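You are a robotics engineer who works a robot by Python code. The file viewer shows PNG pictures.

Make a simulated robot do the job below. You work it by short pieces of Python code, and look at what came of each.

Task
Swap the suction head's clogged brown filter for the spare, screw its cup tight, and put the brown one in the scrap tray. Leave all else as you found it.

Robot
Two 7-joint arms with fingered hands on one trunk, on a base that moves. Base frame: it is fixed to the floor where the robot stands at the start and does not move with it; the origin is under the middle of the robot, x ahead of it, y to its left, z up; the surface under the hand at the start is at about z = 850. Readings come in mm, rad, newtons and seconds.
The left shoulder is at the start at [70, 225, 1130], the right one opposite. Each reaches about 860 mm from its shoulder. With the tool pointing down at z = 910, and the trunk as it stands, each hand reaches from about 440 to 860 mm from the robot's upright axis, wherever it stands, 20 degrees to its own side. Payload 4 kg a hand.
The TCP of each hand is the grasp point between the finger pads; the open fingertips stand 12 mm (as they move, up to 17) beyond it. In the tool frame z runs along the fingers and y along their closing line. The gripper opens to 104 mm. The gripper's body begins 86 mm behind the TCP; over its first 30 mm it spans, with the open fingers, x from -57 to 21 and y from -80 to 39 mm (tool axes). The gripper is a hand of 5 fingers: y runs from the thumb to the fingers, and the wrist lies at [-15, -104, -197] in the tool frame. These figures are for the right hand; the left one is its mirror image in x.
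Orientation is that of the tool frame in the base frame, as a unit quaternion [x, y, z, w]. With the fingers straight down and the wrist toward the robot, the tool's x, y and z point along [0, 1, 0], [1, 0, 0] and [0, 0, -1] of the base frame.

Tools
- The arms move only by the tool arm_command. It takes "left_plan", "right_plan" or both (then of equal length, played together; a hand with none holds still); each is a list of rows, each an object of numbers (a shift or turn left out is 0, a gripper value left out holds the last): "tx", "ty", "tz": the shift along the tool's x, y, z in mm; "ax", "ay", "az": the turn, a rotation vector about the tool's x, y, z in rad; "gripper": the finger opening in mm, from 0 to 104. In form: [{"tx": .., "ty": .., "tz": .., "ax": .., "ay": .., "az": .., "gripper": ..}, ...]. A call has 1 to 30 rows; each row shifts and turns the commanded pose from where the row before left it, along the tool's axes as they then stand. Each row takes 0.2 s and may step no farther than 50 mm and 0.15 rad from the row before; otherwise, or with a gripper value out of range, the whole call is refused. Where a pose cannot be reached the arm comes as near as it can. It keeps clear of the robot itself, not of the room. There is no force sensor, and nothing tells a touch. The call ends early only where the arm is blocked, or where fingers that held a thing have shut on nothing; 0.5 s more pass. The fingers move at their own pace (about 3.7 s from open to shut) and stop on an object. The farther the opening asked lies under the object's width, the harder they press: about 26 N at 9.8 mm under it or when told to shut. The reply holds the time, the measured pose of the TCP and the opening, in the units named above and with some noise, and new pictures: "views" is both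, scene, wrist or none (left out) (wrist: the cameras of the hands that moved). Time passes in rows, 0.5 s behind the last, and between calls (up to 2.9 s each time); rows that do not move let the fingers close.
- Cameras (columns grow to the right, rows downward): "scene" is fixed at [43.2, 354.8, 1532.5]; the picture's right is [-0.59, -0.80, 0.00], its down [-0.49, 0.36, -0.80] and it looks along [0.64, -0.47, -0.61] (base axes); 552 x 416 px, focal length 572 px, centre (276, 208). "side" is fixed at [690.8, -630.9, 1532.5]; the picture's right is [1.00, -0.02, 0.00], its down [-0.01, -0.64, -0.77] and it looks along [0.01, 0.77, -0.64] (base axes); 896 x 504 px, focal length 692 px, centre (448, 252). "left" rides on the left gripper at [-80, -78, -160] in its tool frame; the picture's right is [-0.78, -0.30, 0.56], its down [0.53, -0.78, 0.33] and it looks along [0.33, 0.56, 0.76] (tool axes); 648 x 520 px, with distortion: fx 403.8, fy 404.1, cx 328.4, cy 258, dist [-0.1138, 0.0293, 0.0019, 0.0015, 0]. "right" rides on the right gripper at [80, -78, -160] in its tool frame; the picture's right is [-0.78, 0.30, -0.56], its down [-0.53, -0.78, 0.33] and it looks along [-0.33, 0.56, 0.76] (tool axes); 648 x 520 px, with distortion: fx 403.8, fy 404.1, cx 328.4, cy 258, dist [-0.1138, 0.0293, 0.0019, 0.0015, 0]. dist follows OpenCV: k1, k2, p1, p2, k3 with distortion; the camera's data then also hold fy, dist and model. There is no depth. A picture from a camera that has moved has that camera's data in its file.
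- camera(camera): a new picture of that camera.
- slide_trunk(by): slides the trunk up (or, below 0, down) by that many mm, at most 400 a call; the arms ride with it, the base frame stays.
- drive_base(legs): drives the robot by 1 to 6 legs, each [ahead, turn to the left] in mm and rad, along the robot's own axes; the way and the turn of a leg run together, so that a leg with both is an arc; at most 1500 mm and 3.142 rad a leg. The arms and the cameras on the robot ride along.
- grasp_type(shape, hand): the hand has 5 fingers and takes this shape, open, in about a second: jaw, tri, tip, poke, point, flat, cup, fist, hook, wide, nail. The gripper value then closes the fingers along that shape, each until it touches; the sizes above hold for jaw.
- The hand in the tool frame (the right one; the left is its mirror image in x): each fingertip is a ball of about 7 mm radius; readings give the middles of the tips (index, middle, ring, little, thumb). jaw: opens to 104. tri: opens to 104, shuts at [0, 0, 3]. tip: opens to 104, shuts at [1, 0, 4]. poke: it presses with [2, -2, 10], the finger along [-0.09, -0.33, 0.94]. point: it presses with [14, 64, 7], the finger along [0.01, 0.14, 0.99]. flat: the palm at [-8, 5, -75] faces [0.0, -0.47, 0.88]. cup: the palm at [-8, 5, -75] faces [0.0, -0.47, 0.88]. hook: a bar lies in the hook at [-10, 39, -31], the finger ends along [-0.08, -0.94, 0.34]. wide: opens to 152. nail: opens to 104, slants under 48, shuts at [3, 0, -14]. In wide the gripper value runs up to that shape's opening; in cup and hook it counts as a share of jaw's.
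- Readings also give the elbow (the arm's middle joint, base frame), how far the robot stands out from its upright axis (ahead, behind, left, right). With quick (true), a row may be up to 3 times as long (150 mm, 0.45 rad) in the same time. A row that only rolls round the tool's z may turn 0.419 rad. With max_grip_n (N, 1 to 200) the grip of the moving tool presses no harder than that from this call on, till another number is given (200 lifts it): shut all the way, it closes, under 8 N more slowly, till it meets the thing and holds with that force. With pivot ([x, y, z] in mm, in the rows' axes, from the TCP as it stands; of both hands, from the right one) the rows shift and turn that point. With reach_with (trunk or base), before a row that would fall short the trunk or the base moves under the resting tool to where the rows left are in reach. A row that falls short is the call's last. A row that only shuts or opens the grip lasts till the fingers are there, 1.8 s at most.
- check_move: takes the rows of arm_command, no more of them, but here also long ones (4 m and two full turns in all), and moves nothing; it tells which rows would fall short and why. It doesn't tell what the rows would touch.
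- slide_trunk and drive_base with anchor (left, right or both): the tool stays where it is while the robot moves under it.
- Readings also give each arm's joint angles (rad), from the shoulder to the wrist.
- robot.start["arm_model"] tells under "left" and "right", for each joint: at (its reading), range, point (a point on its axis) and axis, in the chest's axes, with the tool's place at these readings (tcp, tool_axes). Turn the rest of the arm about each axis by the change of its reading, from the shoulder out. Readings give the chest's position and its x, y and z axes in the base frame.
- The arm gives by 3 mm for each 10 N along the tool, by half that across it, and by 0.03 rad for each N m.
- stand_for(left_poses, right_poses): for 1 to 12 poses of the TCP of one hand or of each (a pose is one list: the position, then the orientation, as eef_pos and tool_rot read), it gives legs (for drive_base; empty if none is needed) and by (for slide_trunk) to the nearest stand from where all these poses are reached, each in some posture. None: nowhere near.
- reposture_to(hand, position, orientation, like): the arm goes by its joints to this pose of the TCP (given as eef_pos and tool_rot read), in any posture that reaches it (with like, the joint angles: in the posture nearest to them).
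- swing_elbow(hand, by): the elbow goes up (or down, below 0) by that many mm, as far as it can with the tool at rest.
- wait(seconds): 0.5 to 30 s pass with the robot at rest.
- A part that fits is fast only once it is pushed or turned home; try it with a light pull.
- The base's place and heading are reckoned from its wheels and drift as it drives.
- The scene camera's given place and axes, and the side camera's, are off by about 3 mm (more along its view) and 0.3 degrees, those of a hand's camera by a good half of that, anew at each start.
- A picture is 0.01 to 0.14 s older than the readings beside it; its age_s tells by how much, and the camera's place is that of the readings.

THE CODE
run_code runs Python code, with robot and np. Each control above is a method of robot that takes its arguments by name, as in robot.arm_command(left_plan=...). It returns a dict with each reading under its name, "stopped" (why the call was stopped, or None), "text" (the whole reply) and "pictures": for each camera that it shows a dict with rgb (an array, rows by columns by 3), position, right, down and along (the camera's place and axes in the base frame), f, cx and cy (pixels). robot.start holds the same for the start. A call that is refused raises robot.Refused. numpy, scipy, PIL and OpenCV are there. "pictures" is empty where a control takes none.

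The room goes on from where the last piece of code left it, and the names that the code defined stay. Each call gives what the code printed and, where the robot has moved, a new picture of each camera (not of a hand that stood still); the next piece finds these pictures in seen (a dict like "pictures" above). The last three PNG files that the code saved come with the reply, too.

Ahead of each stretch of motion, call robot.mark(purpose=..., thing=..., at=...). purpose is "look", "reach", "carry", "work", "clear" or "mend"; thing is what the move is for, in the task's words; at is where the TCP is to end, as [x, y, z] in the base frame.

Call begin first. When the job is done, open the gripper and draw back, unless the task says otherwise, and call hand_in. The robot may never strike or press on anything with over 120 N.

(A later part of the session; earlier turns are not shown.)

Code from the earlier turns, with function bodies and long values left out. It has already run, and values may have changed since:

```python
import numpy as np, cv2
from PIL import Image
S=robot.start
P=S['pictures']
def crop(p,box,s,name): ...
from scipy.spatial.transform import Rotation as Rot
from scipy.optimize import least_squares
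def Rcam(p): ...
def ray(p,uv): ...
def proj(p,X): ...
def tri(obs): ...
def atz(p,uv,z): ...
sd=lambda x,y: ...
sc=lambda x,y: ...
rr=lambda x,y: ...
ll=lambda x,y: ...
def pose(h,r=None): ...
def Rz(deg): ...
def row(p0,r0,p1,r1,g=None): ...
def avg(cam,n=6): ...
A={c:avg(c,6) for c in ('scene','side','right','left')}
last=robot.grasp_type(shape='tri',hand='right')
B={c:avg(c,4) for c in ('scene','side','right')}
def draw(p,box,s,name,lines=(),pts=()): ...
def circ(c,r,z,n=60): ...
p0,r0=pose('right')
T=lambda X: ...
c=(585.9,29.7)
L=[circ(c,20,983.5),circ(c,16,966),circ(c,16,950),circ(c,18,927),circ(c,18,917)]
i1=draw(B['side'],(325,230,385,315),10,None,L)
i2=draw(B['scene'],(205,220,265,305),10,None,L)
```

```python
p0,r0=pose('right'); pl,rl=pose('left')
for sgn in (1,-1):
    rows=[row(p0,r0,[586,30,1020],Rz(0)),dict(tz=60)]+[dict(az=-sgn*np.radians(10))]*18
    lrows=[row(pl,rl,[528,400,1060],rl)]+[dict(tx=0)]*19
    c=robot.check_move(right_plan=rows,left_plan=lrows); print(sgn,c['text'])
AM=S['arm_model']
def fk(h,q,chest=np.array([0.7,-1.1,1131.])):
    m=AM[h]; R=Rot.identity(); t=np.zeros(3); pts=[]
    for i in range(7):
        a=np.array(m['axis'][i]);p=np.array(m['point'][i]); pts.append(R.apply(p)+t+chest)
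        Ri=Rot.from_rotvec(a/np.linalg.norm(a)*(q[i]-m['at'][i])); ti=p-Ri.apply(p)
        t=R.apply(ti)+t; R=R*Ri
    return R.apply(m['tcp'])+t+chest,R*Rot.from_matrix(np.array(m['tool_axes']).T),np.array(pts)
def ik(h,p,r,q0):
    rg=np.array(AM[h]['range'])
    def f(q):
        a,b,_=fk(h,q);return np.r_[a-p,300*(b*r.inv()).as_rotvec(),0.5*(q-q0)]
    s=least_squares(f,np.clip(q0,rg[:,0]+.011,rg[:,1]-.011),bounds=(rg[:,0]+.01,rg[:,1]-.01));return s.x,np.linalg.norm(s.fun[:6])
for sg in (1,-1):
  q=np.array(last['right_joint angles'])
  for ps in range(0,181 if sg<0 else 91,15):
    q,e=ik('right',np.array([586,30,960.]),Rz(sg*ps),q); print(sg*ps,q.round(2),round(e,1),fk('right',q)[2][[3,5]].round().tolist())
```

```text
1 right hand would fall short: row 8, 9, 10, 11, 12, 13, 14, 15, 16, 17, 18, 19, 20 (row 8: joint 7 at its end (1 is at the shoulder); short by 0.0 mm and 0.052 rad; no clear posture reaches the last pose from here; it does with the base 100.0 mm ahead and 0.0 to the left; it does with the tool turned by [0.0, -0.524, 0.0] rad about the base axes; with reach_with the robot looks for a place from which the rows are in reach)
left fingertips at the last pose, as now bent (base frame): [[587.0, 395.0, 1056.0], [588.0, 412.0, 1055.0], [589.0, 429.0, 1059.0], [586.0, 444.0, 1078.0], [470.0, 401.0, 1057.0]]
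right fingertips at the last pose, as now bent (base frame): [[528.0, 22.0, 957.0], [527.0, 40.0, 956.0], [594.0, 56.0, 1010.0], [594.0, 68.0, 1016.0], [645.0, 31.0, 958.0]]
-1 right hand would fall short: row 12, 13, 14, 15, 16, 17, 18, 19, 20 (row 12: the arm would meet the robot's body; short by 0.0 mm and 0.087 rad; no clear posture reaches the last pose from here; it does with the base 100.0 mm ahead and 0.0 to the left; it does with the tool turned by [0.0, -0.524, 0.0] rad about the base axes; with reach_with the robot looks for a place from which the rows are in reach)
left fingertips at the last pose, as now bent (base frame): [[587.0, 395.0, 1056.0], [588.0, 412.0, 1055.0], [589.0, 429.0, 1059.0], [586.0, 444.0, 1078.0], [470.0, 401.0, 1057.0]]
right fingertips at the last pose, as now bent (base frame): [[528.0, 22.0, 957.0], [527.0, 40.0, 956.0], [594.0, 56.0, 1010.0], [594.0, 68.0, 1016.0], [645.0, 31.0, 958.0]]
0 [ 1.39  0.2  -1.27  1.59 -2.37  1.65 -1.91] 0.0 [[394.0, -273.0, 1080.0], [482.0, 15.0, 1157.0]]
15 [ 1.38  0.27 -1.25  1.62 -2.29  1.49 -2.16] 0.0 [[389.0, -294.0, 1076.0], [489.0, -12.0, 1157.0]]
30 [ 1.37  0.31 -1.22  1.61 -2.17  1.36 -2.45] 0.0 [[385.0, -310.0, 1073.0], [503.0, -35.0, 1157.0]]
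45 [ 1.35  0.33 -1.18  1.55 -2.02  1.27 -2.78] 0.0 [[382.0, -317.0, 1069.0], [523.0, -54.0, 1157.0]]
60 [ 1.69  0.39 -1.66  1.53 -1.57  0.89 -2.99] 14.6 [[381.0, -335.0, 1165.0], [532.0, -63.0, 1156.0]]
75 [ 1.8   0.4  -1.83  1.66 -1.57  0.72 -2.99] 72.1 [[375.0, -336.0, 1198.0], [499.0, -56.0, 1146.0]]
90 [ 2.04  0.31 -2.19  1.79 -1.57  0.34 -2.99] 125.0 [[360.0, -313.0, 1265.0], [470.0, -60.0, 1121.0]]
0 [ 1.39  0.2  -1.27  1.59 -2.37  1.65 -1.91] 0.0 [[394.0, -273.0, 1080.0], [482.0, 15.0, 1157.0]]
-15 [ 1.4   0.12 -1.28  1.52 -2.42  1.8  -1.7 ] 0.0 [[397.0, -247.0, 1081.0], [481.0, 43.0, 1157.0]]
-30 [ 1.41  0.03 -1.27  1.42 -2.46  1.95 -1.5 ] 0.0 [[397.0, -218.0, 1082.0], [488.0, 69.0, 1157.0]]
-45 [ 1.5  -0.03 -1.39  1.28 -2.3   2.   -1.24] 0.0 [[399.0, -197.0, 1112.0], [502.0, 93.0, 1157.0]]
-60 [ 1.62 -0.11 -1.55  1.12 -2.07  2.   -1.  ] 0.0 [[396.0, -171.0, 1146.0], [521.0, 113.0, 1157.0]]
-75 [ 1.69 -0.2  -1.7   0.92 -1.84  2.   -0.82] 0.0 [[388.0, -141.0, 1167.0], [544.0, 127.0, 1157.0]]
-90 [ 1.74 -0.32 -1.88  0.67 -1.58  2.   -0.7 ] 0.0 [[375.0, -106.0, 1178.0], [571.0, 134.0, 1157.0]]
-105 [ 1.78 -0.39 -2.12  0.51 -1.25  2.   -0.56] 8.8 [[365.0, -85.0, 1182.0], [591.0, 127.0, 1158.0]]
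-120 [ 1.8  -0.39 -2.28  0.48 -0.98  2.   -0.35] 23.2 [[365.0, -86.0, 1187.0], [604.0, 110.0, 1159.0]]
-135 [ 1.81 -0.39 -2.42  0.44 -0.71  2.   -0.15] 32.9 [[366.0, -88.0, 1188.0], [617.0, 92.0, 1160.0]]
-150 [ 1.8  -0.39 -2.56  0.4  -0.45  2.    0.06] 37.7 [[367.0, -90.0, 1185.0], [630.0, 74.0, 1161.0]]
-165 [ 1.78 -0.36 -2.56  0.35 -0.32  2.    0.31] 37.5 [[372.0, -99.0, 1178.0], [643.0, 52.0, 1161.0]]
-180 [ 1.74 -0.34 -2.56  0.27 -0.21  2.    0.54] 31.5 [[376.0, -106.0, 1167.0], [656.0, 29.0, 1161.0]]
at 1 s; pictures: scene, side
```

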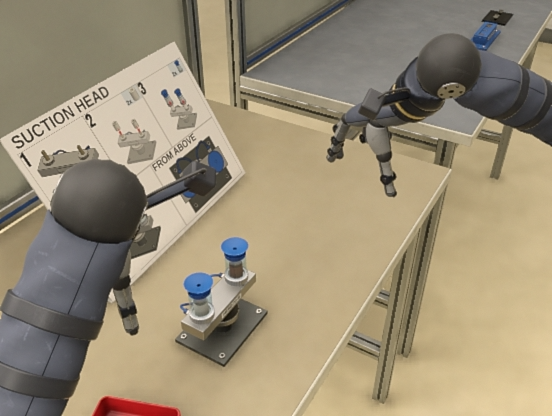

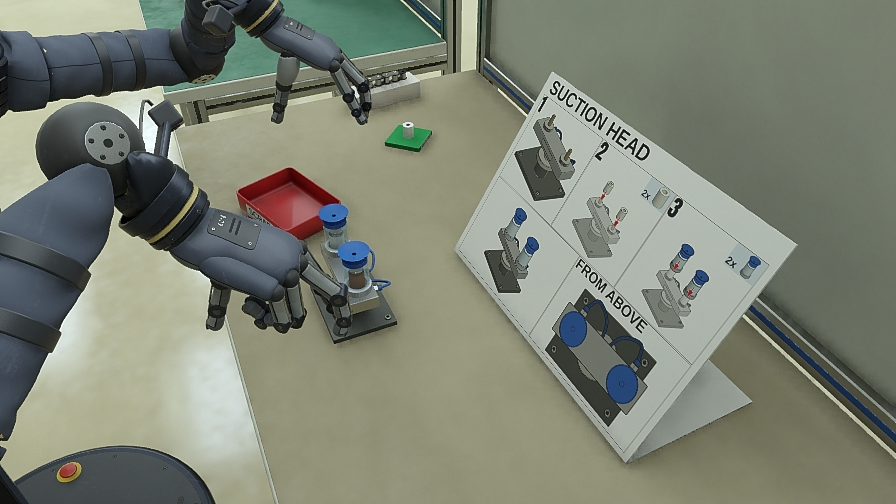

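```python
from scipy.spatial.transform import Slerp
from scipy.interpolate import PchipInterpolator
cmd={h:pose(h) for h in ('left','right')}
def psi(r): 
    y=r.apply([0,1,0]); return np.degrees(np.arctan2(y[1],y[0]))
def path(h,wps,n=None,step=30,astep=0.12,start=None):
    p0,r0=start or cmd[h]
    ps=[p0]+[np.array(w[0],float) for w in wps]; rs=[r0]+[w[1] for w in wps]
    d=[max(np.linalg.norm(ps[i+1]-ps[i])/step,(rs[i].inv()*rs[i+1]).magnitude()/astep,1e-3) for i in range(len(wps))]
    s=np.r_[0,np.cumsum(d)]
    if n is None: n=int(np.ceil(s[-1]*1.2))+(1 if s[-1]>1 else 0)
    u=np.linspace(0,1,n+1); u=0.6*u+0.4*(3*u**2-2*u**3); u=np.clip(u*s[-1],0,s[-1])
    pp=PchipInterpolator(s,np.array(ps))(u); rq=Slerp(s,Rot.concatenate(rs))(u)
    return [row(pp[i],rq[i],pp[i+1],rq[i+1]) for i in range(n)],(ps[-1],rs[-1])
def report(h):
    p,r=pose(h); e=(r*cmd[h][1].inv()).as_rotvec()
    print(h,'t',last['time'],'pos',p,'psi %.1f'%psi(r),'err',(p-cmd[h][0]).round(1),np.degrees(e).round(2),'w',last[h+'_width'],'stopped',last['stopped'])
    print('  tips',[last[h+'_fingertips'][i] for i in (0,1,4,2)],'q',last[h+'_joint angles'])
def go(h,wps,g=None,n=None,step=30,astep=0.12,**kw):
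    global last
    rows,end=path(h,wps,n,step,astep)
    if g is not None: rows[0]['gripper']=float(g)
    last=robot.arm_command(**{h+'_plan':rows},**kw); cmd[h]=end; report(h); return last
def grip(h,g,extra=0,**kw):
    global last
    last=robot.arm_command(**{h+'_plan':[dict(gripper=float(g))]+[dict(tx=0.)]*extra},**kw); report(h); return last
robot.mark(purpose='reach',thing='cup over the brown filter',at=[586,30,960])
go('right',[([586,30,1018],Rz(-50))],g=54)
print(last['chest position'],last['left_eef_pos'])
```

```text
right t 3.4 pos [ 585.2   30.3 1017.8] psi -50.1 err [-0.8  0.3 -0.2] [ 0.07  0.15 -0.12] w 52.9 stopped None
  tips [[8.8, 33.3, 3.9], [-9.2, 33.5, 4.6], [0.2, -35.8, 3.0], [-24.8, -6.6, -54.8]] q [1.85, -0.059, -1.698, 1.192, -1.826, 1.861, -1.117]
[0.8, -0.9, 1131.0] [528.7, 234.6, 1059.4]
at 3 s; pictures: scene, right, side
```

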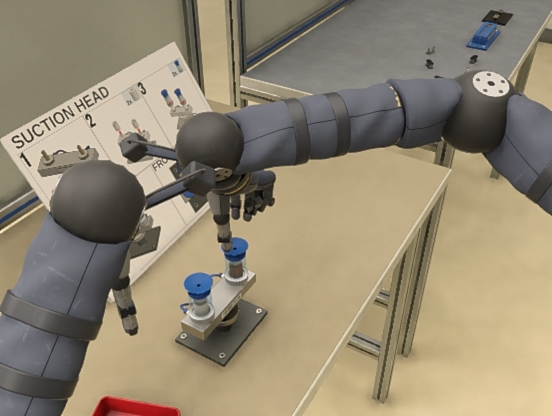

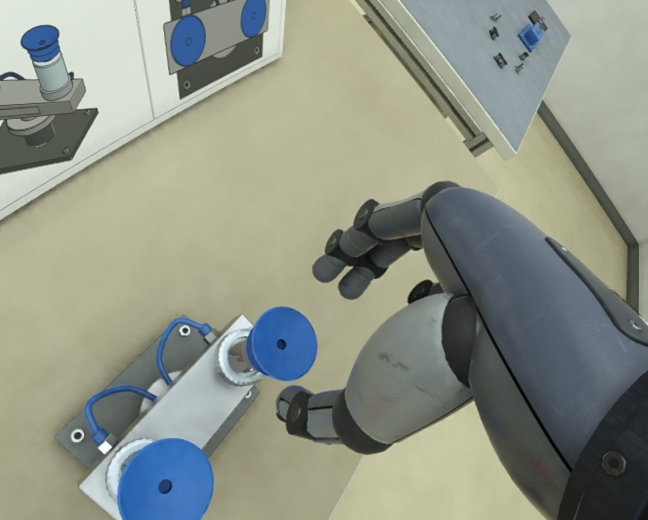

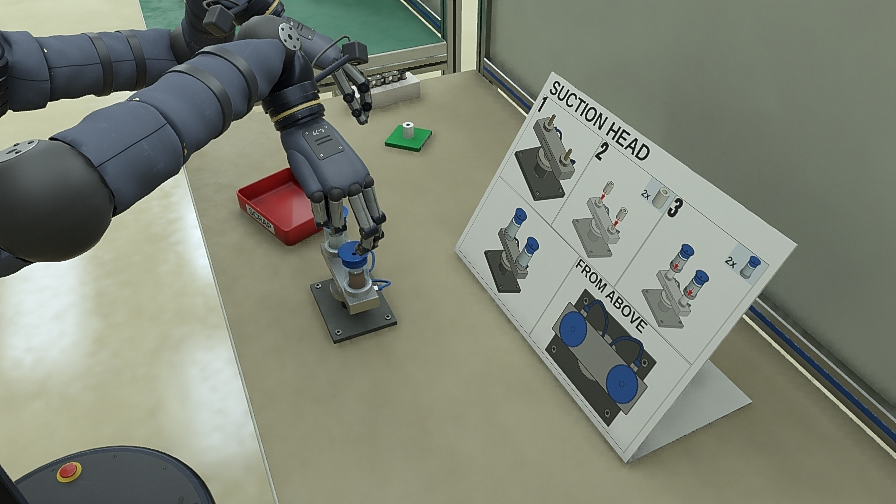

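```python
C={c:avg(c,4) for c in ('scene','side','right')}; Cr=last
p0,r0=pose('right')
c=(585.9,29.7)
L=[circ(c,20,983.5),circ(c,18,929),circ((552,110.2),20,983.5)]
draw(C['right'],(40,240,390,520),4,'a.png',L,[T(t) for t in last['right_fingertips']])
crop(C['side'],(300,230,410,350),9,'b.png')
crop(C['right'],(165,295,335,405),8,'c.png')
```

```text
at 3 s; pictures: a.png, b.png, c.png
```

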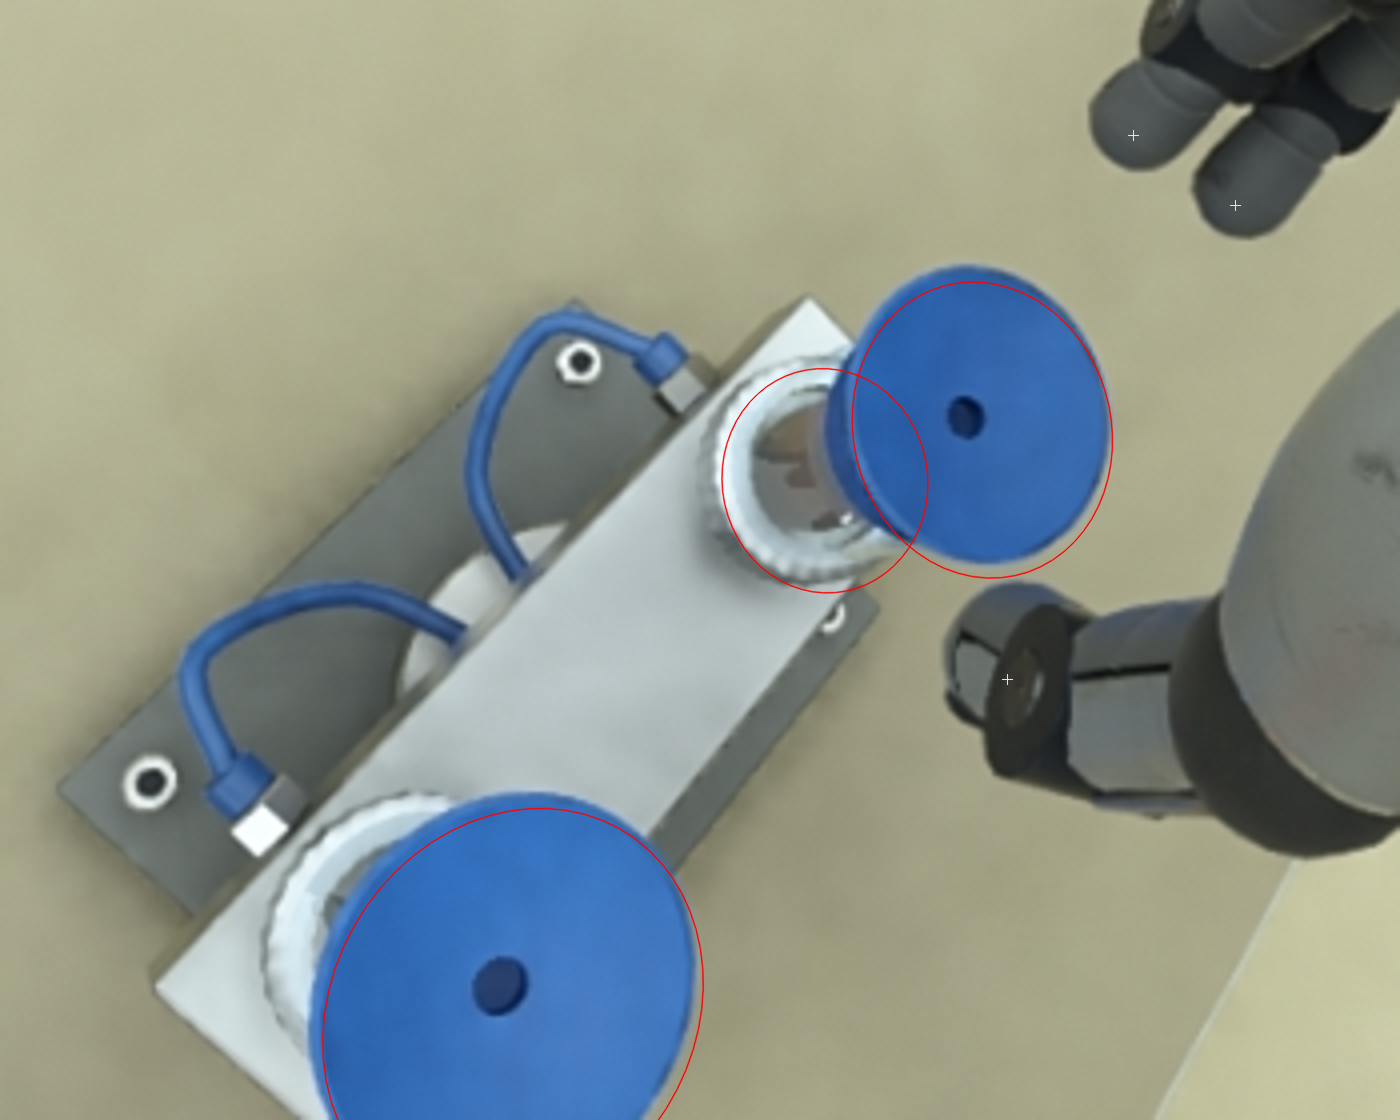

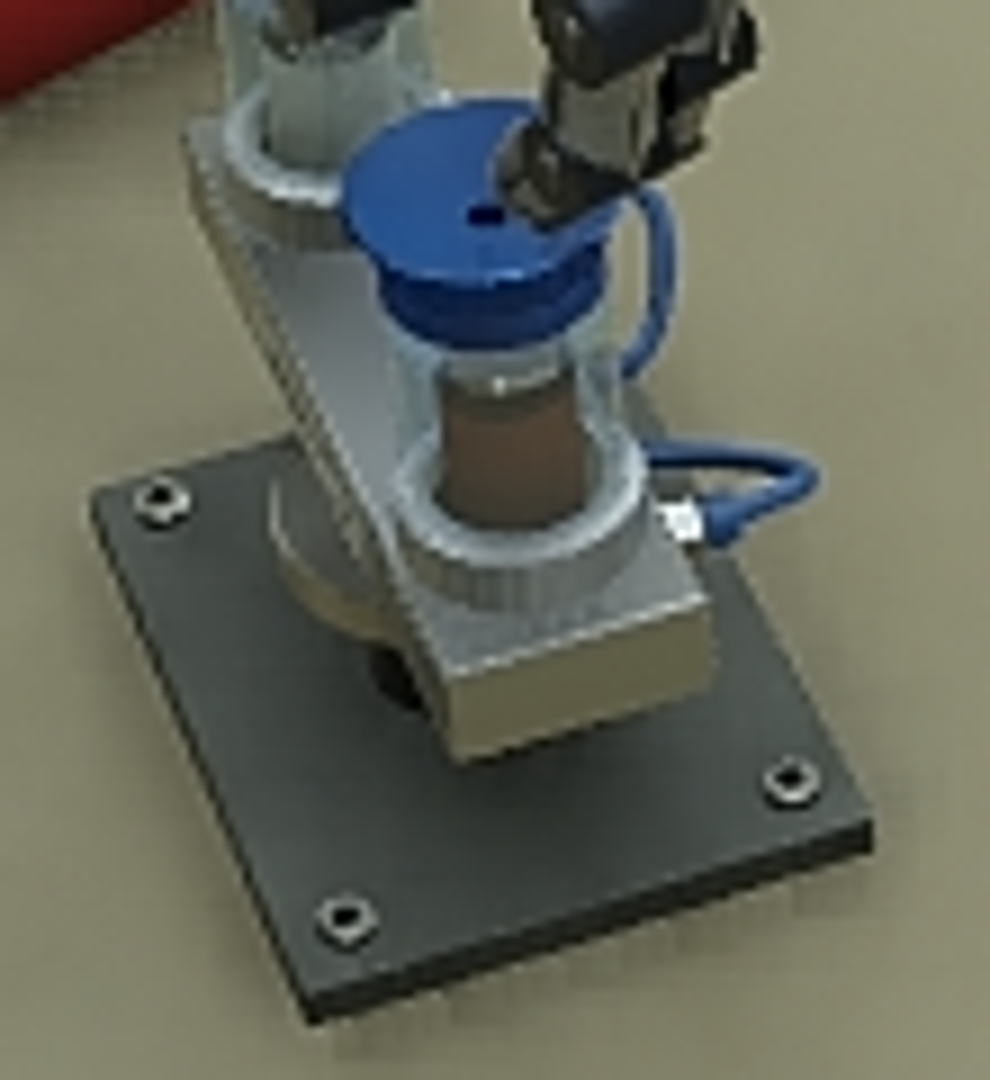

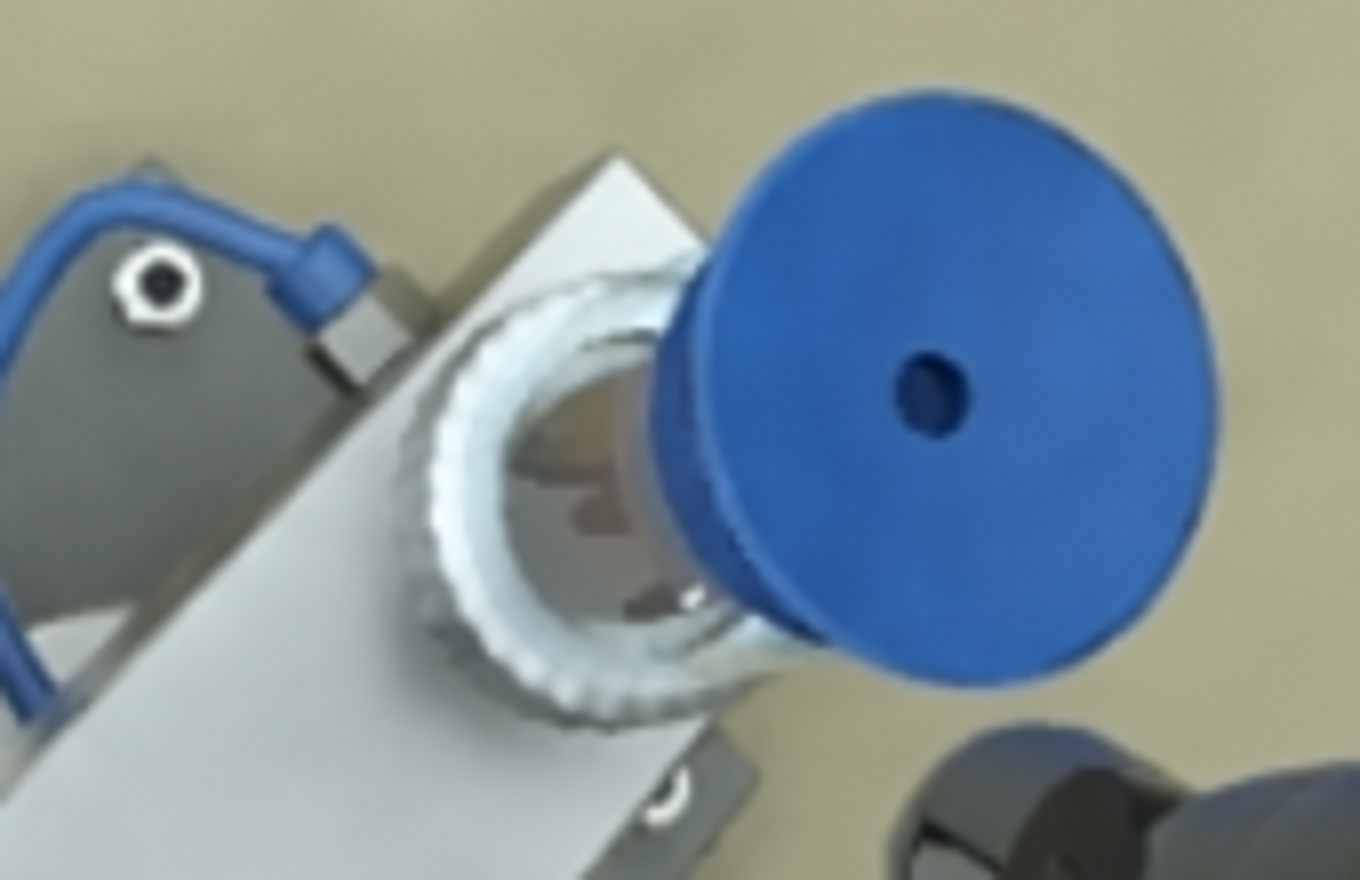

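```python
def adj(p,e):
    q=dict(p); R=Rcam(p); q['position']=p['position']+R@e[:3]; R2=R@Rot.from_rotvec(e[3:]).as_matrix()
    q['right'],q['down'],q['along']=R2.T; return q
sd=lambda x,y:('side',P['side'],(290+x/6,180+y/6))
sd2=lambda x,y:('side',P['side'],(300+x/9,230+y/9))
sc=lambda x,y:('scene',P['scene'],(160+x/6,220+y/6))
rr=lambda x,y:('right',P['right'],(x/5,70+y/5))
ll=lambda x,y:('left',P['left'],(500+x/4,60+y/4))
r2=lambda x,y:('right',C['right'],(40+x/4,240+y/4))
OBS={'holeB':[sd(384,442),sc(449,171),rr(39,255),r2(966,417)],
'holeW':[sd(263,213),sc(232,390),ll(266,639),r2(500,986)],
'boltNL':[sc(371,811),ll(462,1004),sd2(160,494)],
'boltNR':[sc(593,545),rr(75,899),sd2(345,915)],
'boltFR':[sd2(790,775),r2(581,361)],
'boltFL':[sc(142,695),r2(151,782)],
'barNR':[sc(574,318),rr(219,671),sd2(446,676)],
'barFR':[sd2(708,598),rr(285,444),r2(809,296)],
'barNL':[sc(263,672),ll(316,950)],
'barFL':[sc(128,607),ll(120,830),r2(156,987)],
'plNL':[sc(384,868),ll(480,1075),sd2(90,492)],
'plNR':[sc(646,543),rr(133,973),sd2(312,996),r2(879,606)],
'plFL':[sc(91,717),ll(89,833),r2(60,790)],
'plFR':[sd2(872,820),r2(576,299)]}
FIX=[(r2(1142,117),T(Cr['right_fingertips'][0]),1.5),(r2(1244,187),T(Cr['right_fingertips'][1]),1.5)]
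CN=['scene','side','right','left']
def ba():
    global E,PT
    names=list(OBS)
    x0=np.r_[np.zeros(24),np.concatenate([tri([(o[1],o[2]) for o in OBS[n]])[0] for n in names])]
    sig=np.r_[[3,3,5,.005,.005,.005]*2,[1.7,1.7,2.5,.003,.003,.003]*2]
    def f(x):
        e=dict(zip(CN,x[:24].reshape(4,6))); out=[x[:24]/sig]
        for i,n in enumerate(names):
            for c,p,uv in OBS[n]: out.append((proj(adj(p,e[c]),x[24+3*i:27+3*i])-uv)/(0.4 if n[:2] in('ho','bo','pi') else 0.7))
        for (c,p,uv),X,s in FIX: out.append((proj(adj(p,e[c]),X)-uv)/s)
        return np.concatenate(out)
    s=least_squares(f,x0,x_scale=np.r_[sig,np.ones(len(x0)-24)])
    cov=np.linalg.inv(s.jac.T@s.jac); sd_=np.sqrt(np.diag(cov))
    E=dict(zip(CN,s.x[:24].reshape(4,6))); PT=dict(zip(names,s.x[24:].reshape(-1,3)))
    for c in CN: print(c,E[c][:3].round(1),np.degrees(E[c][3:]).round(2))
    for i,n in enumerate(names): print(n,PT[n].round(1),sd_[24+3*i:27+3*i].round(1))
    print('rms',np.sqrt(np.mean(s.fun**2)),np.abs(s.fun).max())
np.set_printoptions(suppress=True)
ba()
```

```text
scene [-0.5  0.4 -1.1] [-0.05 -0.04 -0.03]
side [ 1.2  0.1 -4.5] [-0.07  0.06  0.07]
right [-0.9  1.9  1.2] [ 0.01 -0.03  0.02]
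left [0.2 1.5 0.5] [-0.05 -0.04  0.06]
holeB [586.8  30.3 977.2] [0.5 0.7 0.9]
holeW [552.8 111.2 976.9] [0.6 0.8 1. ]
boltNL [517.8 103.9 857.7] [0.8 0.9 1.3]
boltNR [556.8  10.9 857.3] [0.7 0.8 1.2]
boltFR [622.1  38.1 858.3] [0.6 0.7 1.3]
boltFL [583.  131.  857.1] [0.7 0.8 1.5]
barNR [578.4   0.7 917. ] [0.7 0.8 1.4]
barFR [614.1  16.  916.9] [0.6 0.7 1.2]
barNL [525.7 125.3 916.1] [1.1 1.  2.5]
barFL [561.5 140.7 916.1] [0.7 0.9 1.4]
plNL [505.3 108.5 853.5] [0.9 1.  1.5]
plNR [552.3  -2.1 853.5] [0.7 0.8 1.2]
plFL [587.8 143.4 852.8] [0.8 0.9 1.8]
plFR [634.4  32.9 853.6] [0.7 0.8 1.6]
rms 0.29708921522054943 1.1350419872216146
at 3 s; pictures: none, as the robot has not moved
```

```python
AX=np.array([586.8,30.3])
go('right',[([587.3,30.1,956],Rz(-70))],step=12)
D=avg('right',2); p0,r0=pose('right')
draw(adj(D,E['right']),(200,200,480,460),4,'a.png',[circ(AX,20,981.3),circ(AX,16,952),circ(AX,18,926.5)],[T(t) for t in last['right_fingertips']])
s_=avg('side',2); crop(s_,(300,200,410,330),8,'b.png')
```

```text
right t 5.4 pos [587.7  30.5 954.9] psi -70.0 err [ 0.4  0.4 -1.1] [-0.27  0.19  0.04] w 52.9 stopped None
  tips [[8.8, 33.3, 3.9], [-9.2, 33.5, 4.6], [0.2, -35.8, 3.0], [-24.8, -6.6, -54.8]] q [1.721, -0.18, -1.754, 0.974, -1.805, 1.932, -0.862]
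at 5 s; pictures: scene, right, side, a.png, b.png
```

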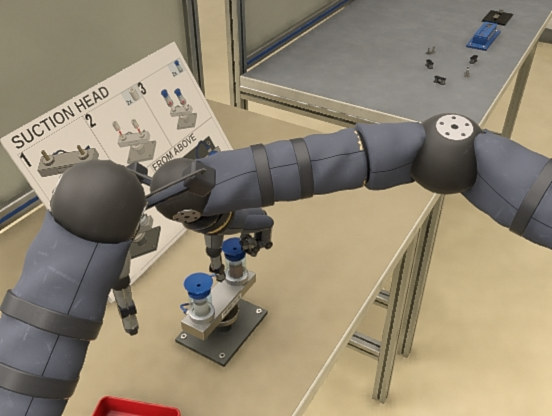

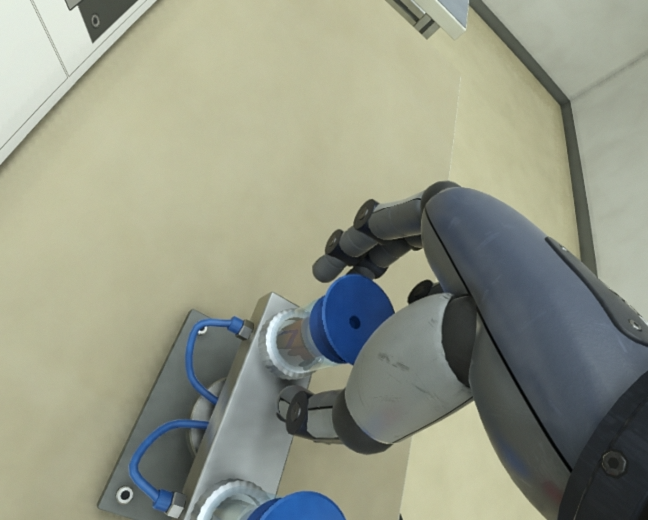

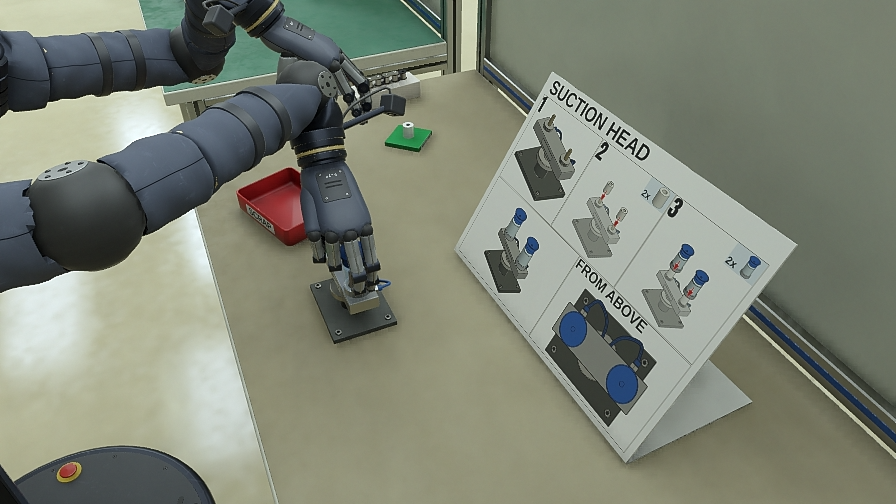

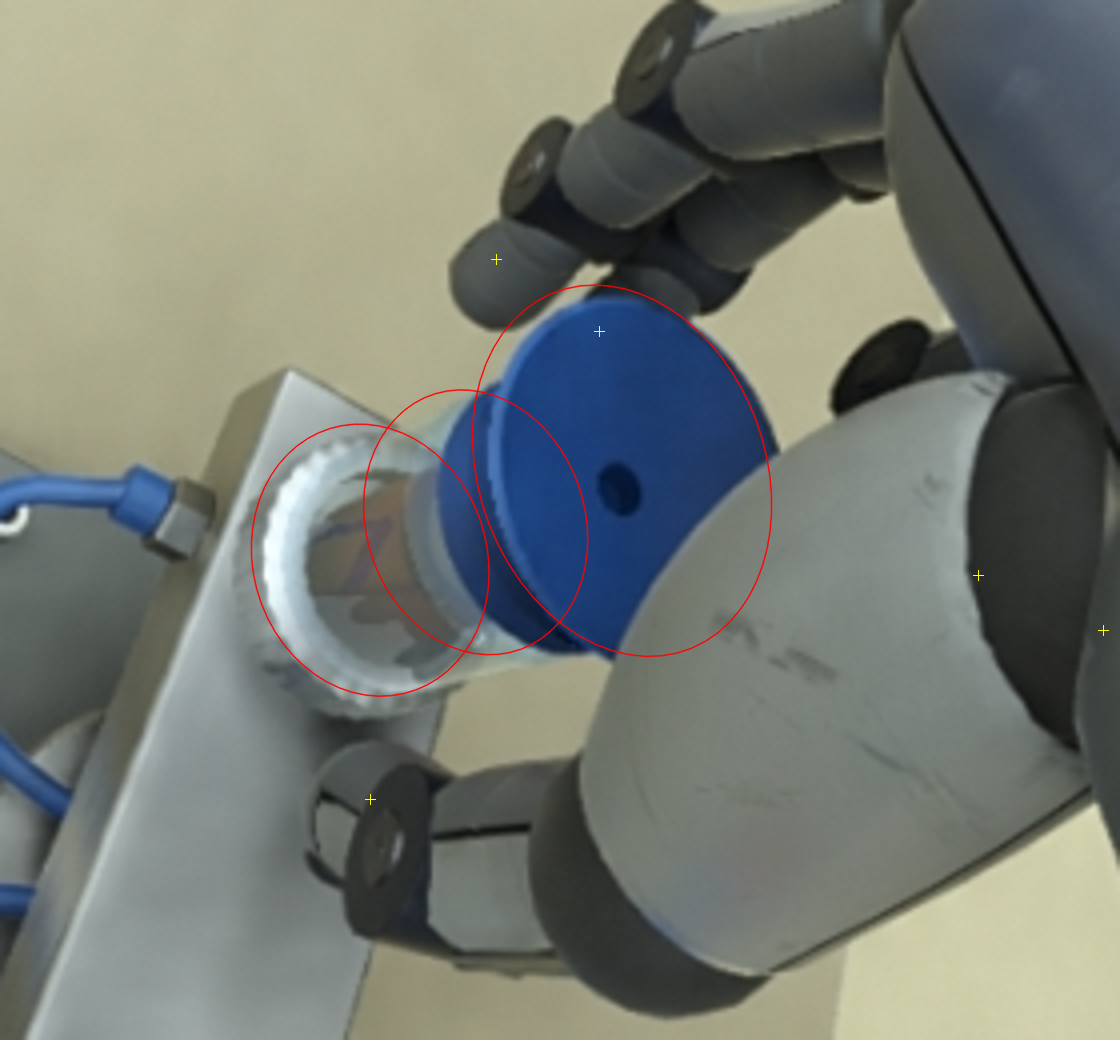

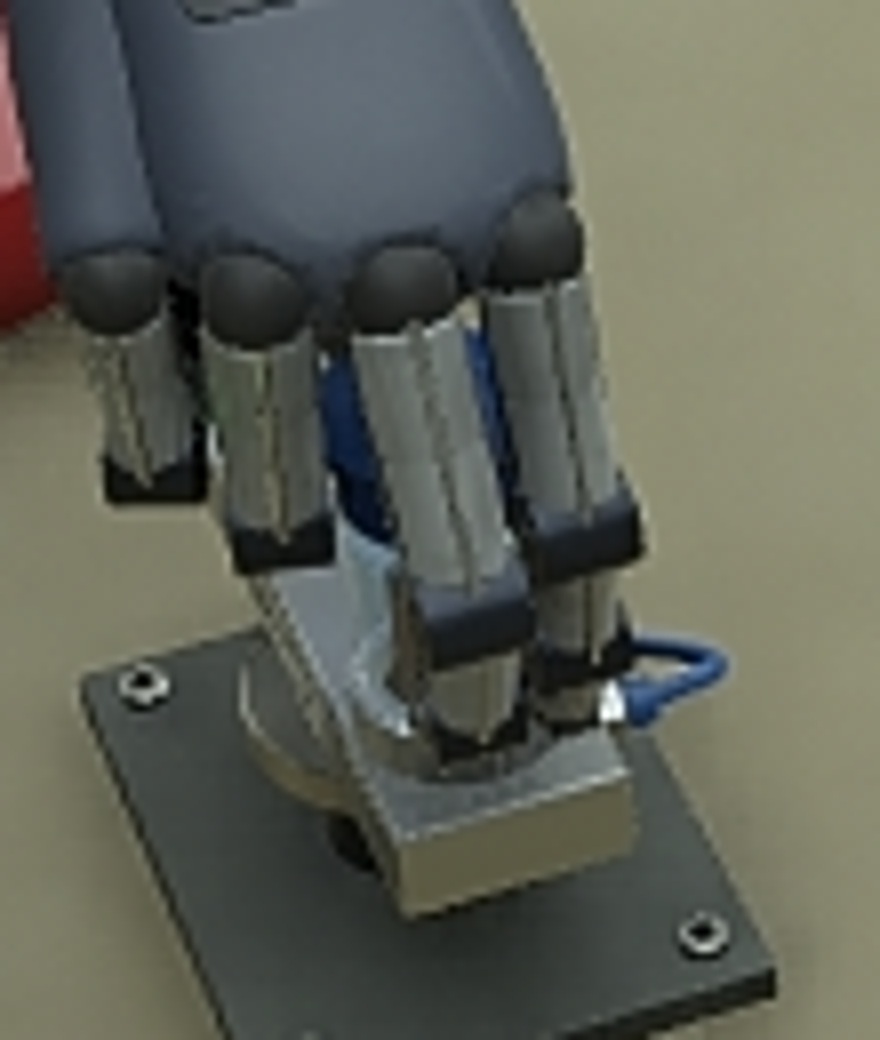

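```python
for nm,pic,rd in (('start',P['right'],S),('hover',C['right'],Cr),('down',D,last)):
    p,r=pose('right',rd)
    print(nm,rd['right_tool_rot'],r.inv().apply(pic['position']-p).round(2),(r.inv().as_matrix()@Rcam(pic)).T.round(4).tolist())
    a,b,_=fk('right',np.array(rd['right_joint angles']),np.array(rd['chest position'])); print('  fk',a.round(1),p,np.degrees((b*r.inv()).as_rotvec()).round(2), rd['chest position'],rd['robot x, y, heading'])
r=robot.camera(camera='right'); print(r['text'])
```

```text
start [0.707, 0.707, 0.0, 0.0] [  79.6  -77.7 -160.4] [[-0.7766, 0.2953, -0.5565], [-0.5339, -0.7775, 0.3324], [-0.3345, 0.5552, 0.7615]]
  fk [ 538.8 -165.4 1063.1] [ 537.9 -165.3 1062.3] [-0.03 -0.02  0.07] [0.7, -1.1, 1131.0] [0.4, -0.7, -0.002]
hover [0.94, 0.341, -0.001, -0.001] [  81.34  -76.16 -159.8 ] [[-0.7747, 0.2974, -0.558], [-0.5365, -0.7761, 0.3312], [-0.3346, 0.556, 0.7609]]
  fk [ 586.3   28.4 1019.5] [ 585.2   30.3 1017.8] [-0.1   0.14  0.01] [0.8, -0.9, 1131.0] [0.4, -0.7, -0.002]
down [0.985, 0.174, -0.002, 0.002] [  79.42  -78.61 -159.73] [[-0.7753, 0.2971, -0.5573], [-0.5363, -0.7758, 0.3324], [-0.3336, 0.5566, 0.7609]]
  fk [587.9  30.3 956. ] [587.7  30.5 954.9] [ 0.1  -0.04  0.13] [0.8, -0.9, 1131.0] [0.4, -0.7, -0.002]
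taken
at 5 s; pictures: none, as the robot has not moved
```

```python
grip('right',15)
D1=avg('right',2); crop(D1,(200,200,480,460),4,'a.png')
s_=avg('scene',2); crop(s_,(170,200,290,340),7,'b.png')
```

```text
right t 7.5 pos [587.9  30.5 955.3] psi -69.8 err [ 0.6  0.4 -0.7] [-0.25  0.07  0.17] w 20.5 stopped None
  tips [[9.4, 17.4, 3.9], [-9.3, 18.0, 3.6], [1.0, -20.2, 2.9], [-25.2, -6.2, -65.1]] q [1.723, -0.178, -1.754, 0.976, -1.805, 1.932, -0.862]
at 7 s; pictures: scene, right, side, a.png, b.png
```

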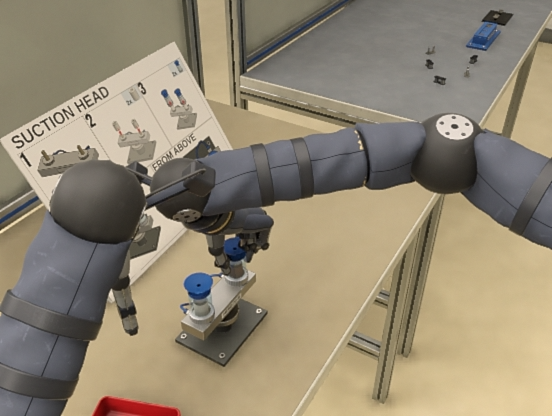

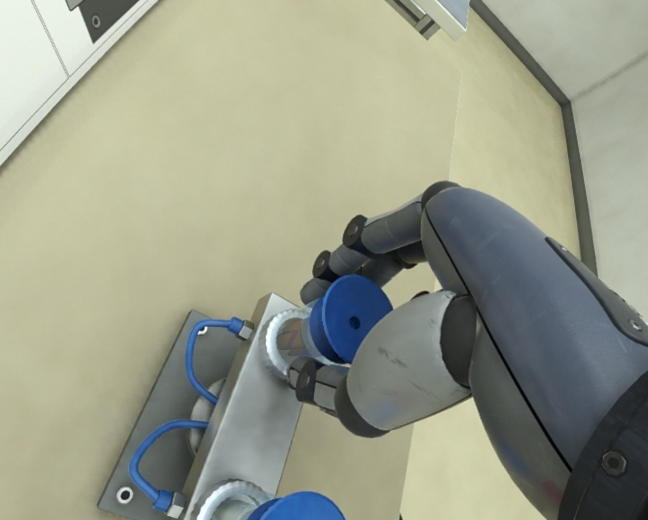

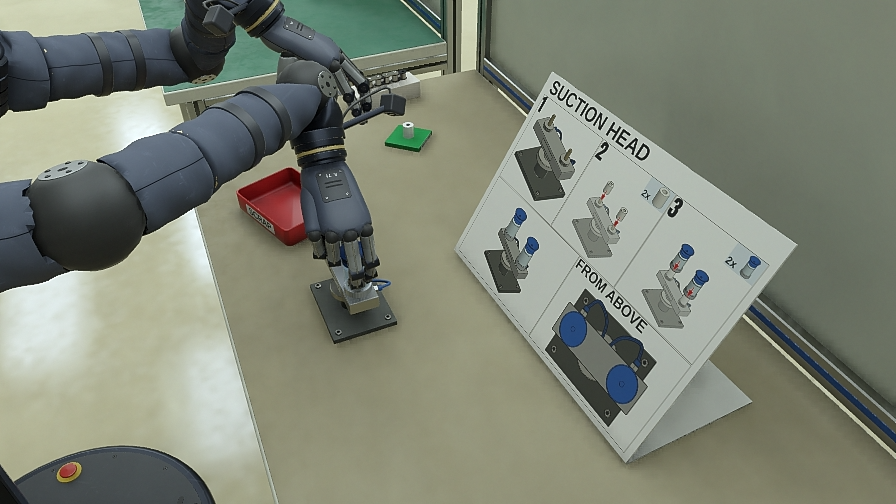

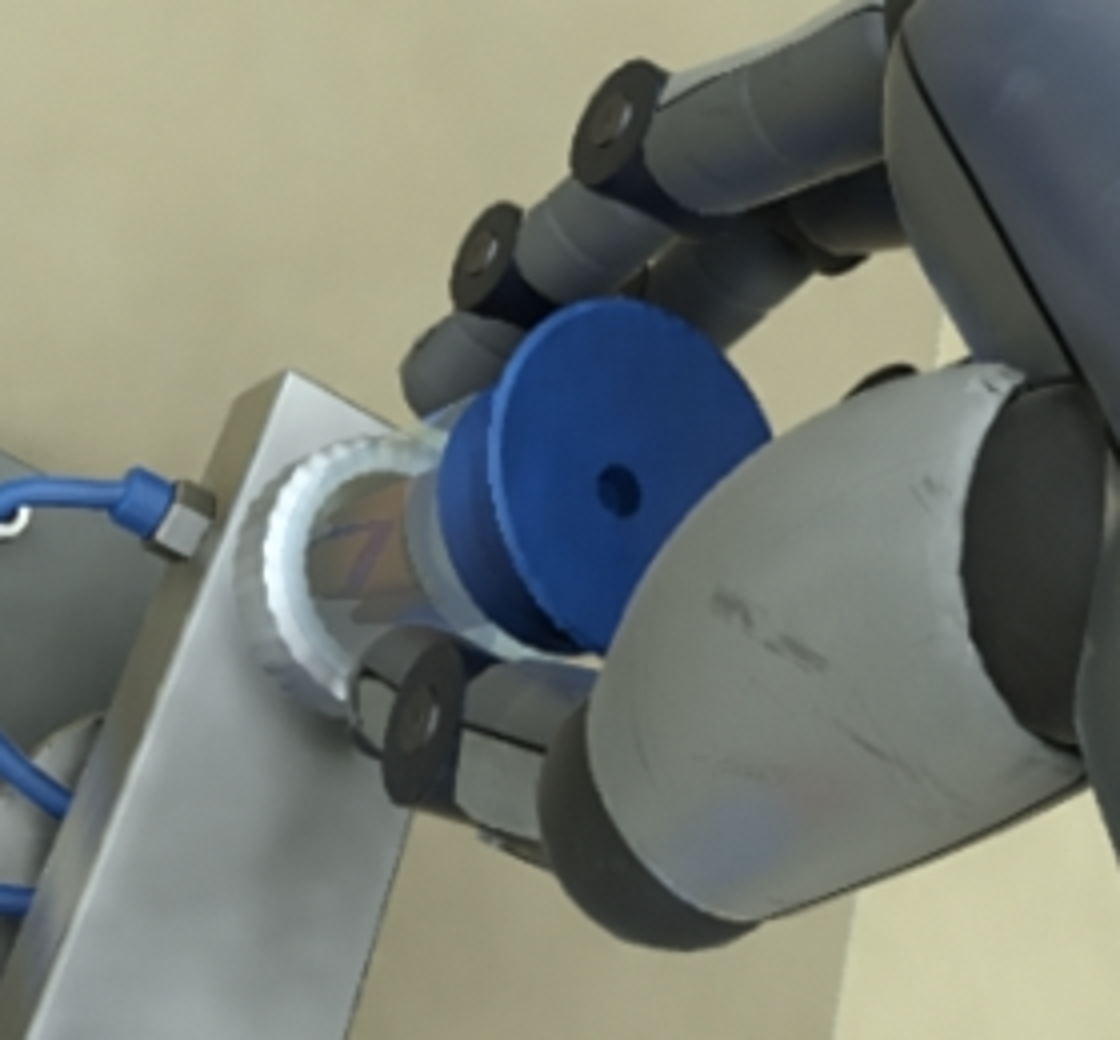

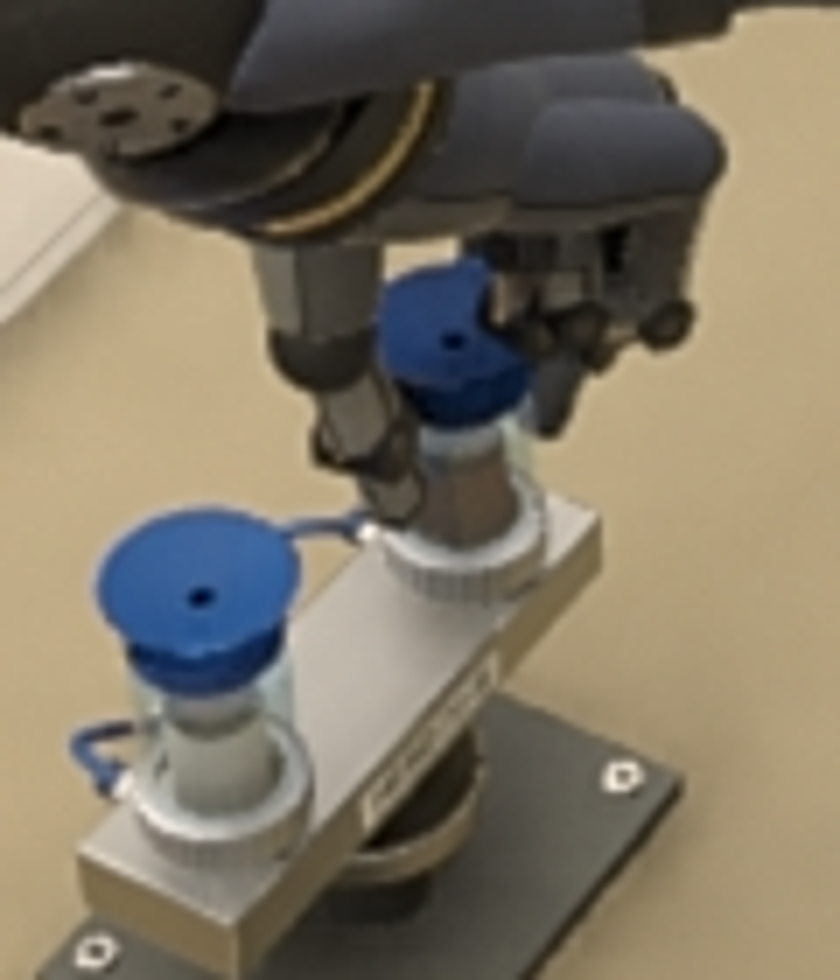

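```python
def roll_rows(a0,a1,z1,xy=None,n=None,ease=True):
    p0,r0=cmd['right']; xy=p0[:2] if xy is None else xy
    p1=np.r_[xy,z1]; n=n or int(np.ceil(abs(a1-a0)/7.2))
    u=np.linspace(0,1,n+1)
    if ease: u=0.7*u+0.3*(3*u**2-2*u**3)
    pp=[p0+(p1-p0)*k for k in u]; rq=[Rz(a0+(a1-a0)*k) for k in u]
    cmd['right']=(p1,rq[-1])
    return [row(pp[i],rq[i],pp[i+1],rq[i+1]) for i in range(n)]
def run(h,rows,**kw):
    global last
    last=robot.arm_command(**{h+'_plan':rows},**kw); report(h)
    a,b,_=fk(h,np.array(last[h+'_joint angles']),np.array(last['chest position'])); print('  fk',a.round(1),round(psi(b),1))
def look():
    global V
    V={c:avg(c,3) for c in ('right','scene','side')}
    i1=draw(V['right'],(220,240,420,440),4,None); i2=draw(V['scene'],(200,215,280,315),8,None); i3=draw(V['side'],(320,220,400,320),8,None)
    Image.fromarray(np.hstack([i1,i2,i3])).save('a.png'); return V
V0=look()
robot.mark(purpose='work',thing='cup over the brown filter (unscrew)',at=[587,30,957])
run('right',[dict(gripper=0.)]+roll_rows(-70,50,957.5,xy=[587.1,30.3]))
V1=look()
```

```text
right t 11.6 pos [586.8  32.2 955.3] psi 50.4 err [-0.3  1.9 -2.2] [-0.08 -0.22  0.38] w 19.8 stopped None
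  tips [[9.3, 17.7, 4.1], [-9.3, 18.0, 3.6], [0.8, -20.0, 2.9], [-25.4, -4.5, -64.8]] q [1.674, 0.387, -1.644, 1.529, -1.674, 0.918, -2.813]
  fk [586.7  31.2 957.9] 50.3
at 12 s; pictures: scene, right, side
```

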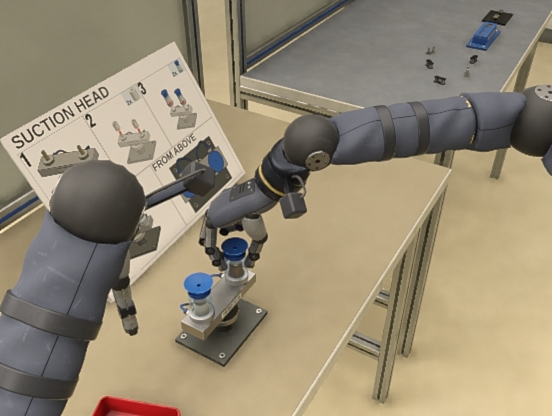

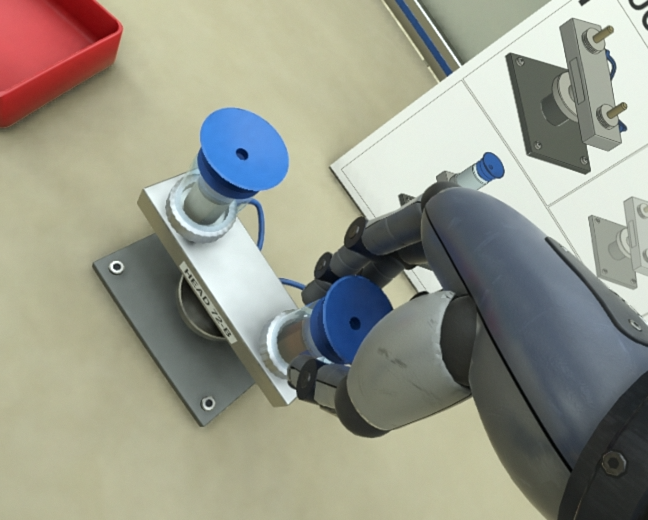

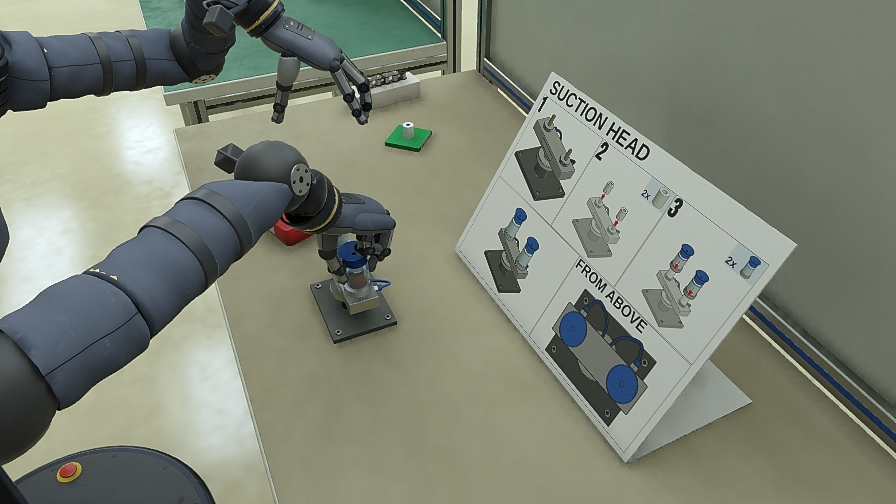

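```python
def pair(a,b,box,s,name): Image.fromarray(np.hstack([draw(a,box,s,None),draw(b,box,s,None)])).save(name)
pair(V0['right'],V1['right'],(250,265,400,395),5,'p1.png')
pair(B['scene'],V1['scene'],(210,228,265,295),12,'p2.png')
pair(B['side'],V1['side'],(332,235,387,305),12,'p3.png')
def hole(p,uv,rad):
    # darkness-weighted centre of the cup's hole
    im=p['rgb'].astype(float)[...,2]; u,v=uv
    for it in range(4):
        yy,xx=np.mgrid[int(v-rad-2):int(v+rad+3),int(u-rad-2):int(u+rad+3)]
        d=np.hypot(xx+.5-u,yy+.5-v); sub=im[yy,xx]; bg=np.median(sub[(d>rad-.5)&(d<rad+1.5)])
        w=np.clip(bg-sub-0.2*(bg-sub[d<rad].min()),0,None)*(d<rad); u,v=((xx+.5)*w).sum()/w.sum(),((yy+.5)*w).sum()/w.sum()
    return np.array([u,v]).round(2)
for nm,W in (('B',B),('V0',V0),('V1',V1)):
    print(nm,hole(W['scene'],(234.8,248.5),4), hole(W['right'],(354.7,323),9) if nm!='B' else '',hole(W['side'],(354,253.7),4))
print(proj(B['scene'],[586.8,30.3,978])-proj(B['scene'],[586.8,30.3,977]))
```

```text
B [234.83 248.69]  [354.05 254.  ]
V0 [235.05 249.06] [355.25 322.64] [354.74 255.48]
V1 [233.88 246.11] [355.11 323.16] [356.59 250.91]
[-0.03028012 -0.51335576]
at 12 s; pictures: p1.png, p2.png, p3.png
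```

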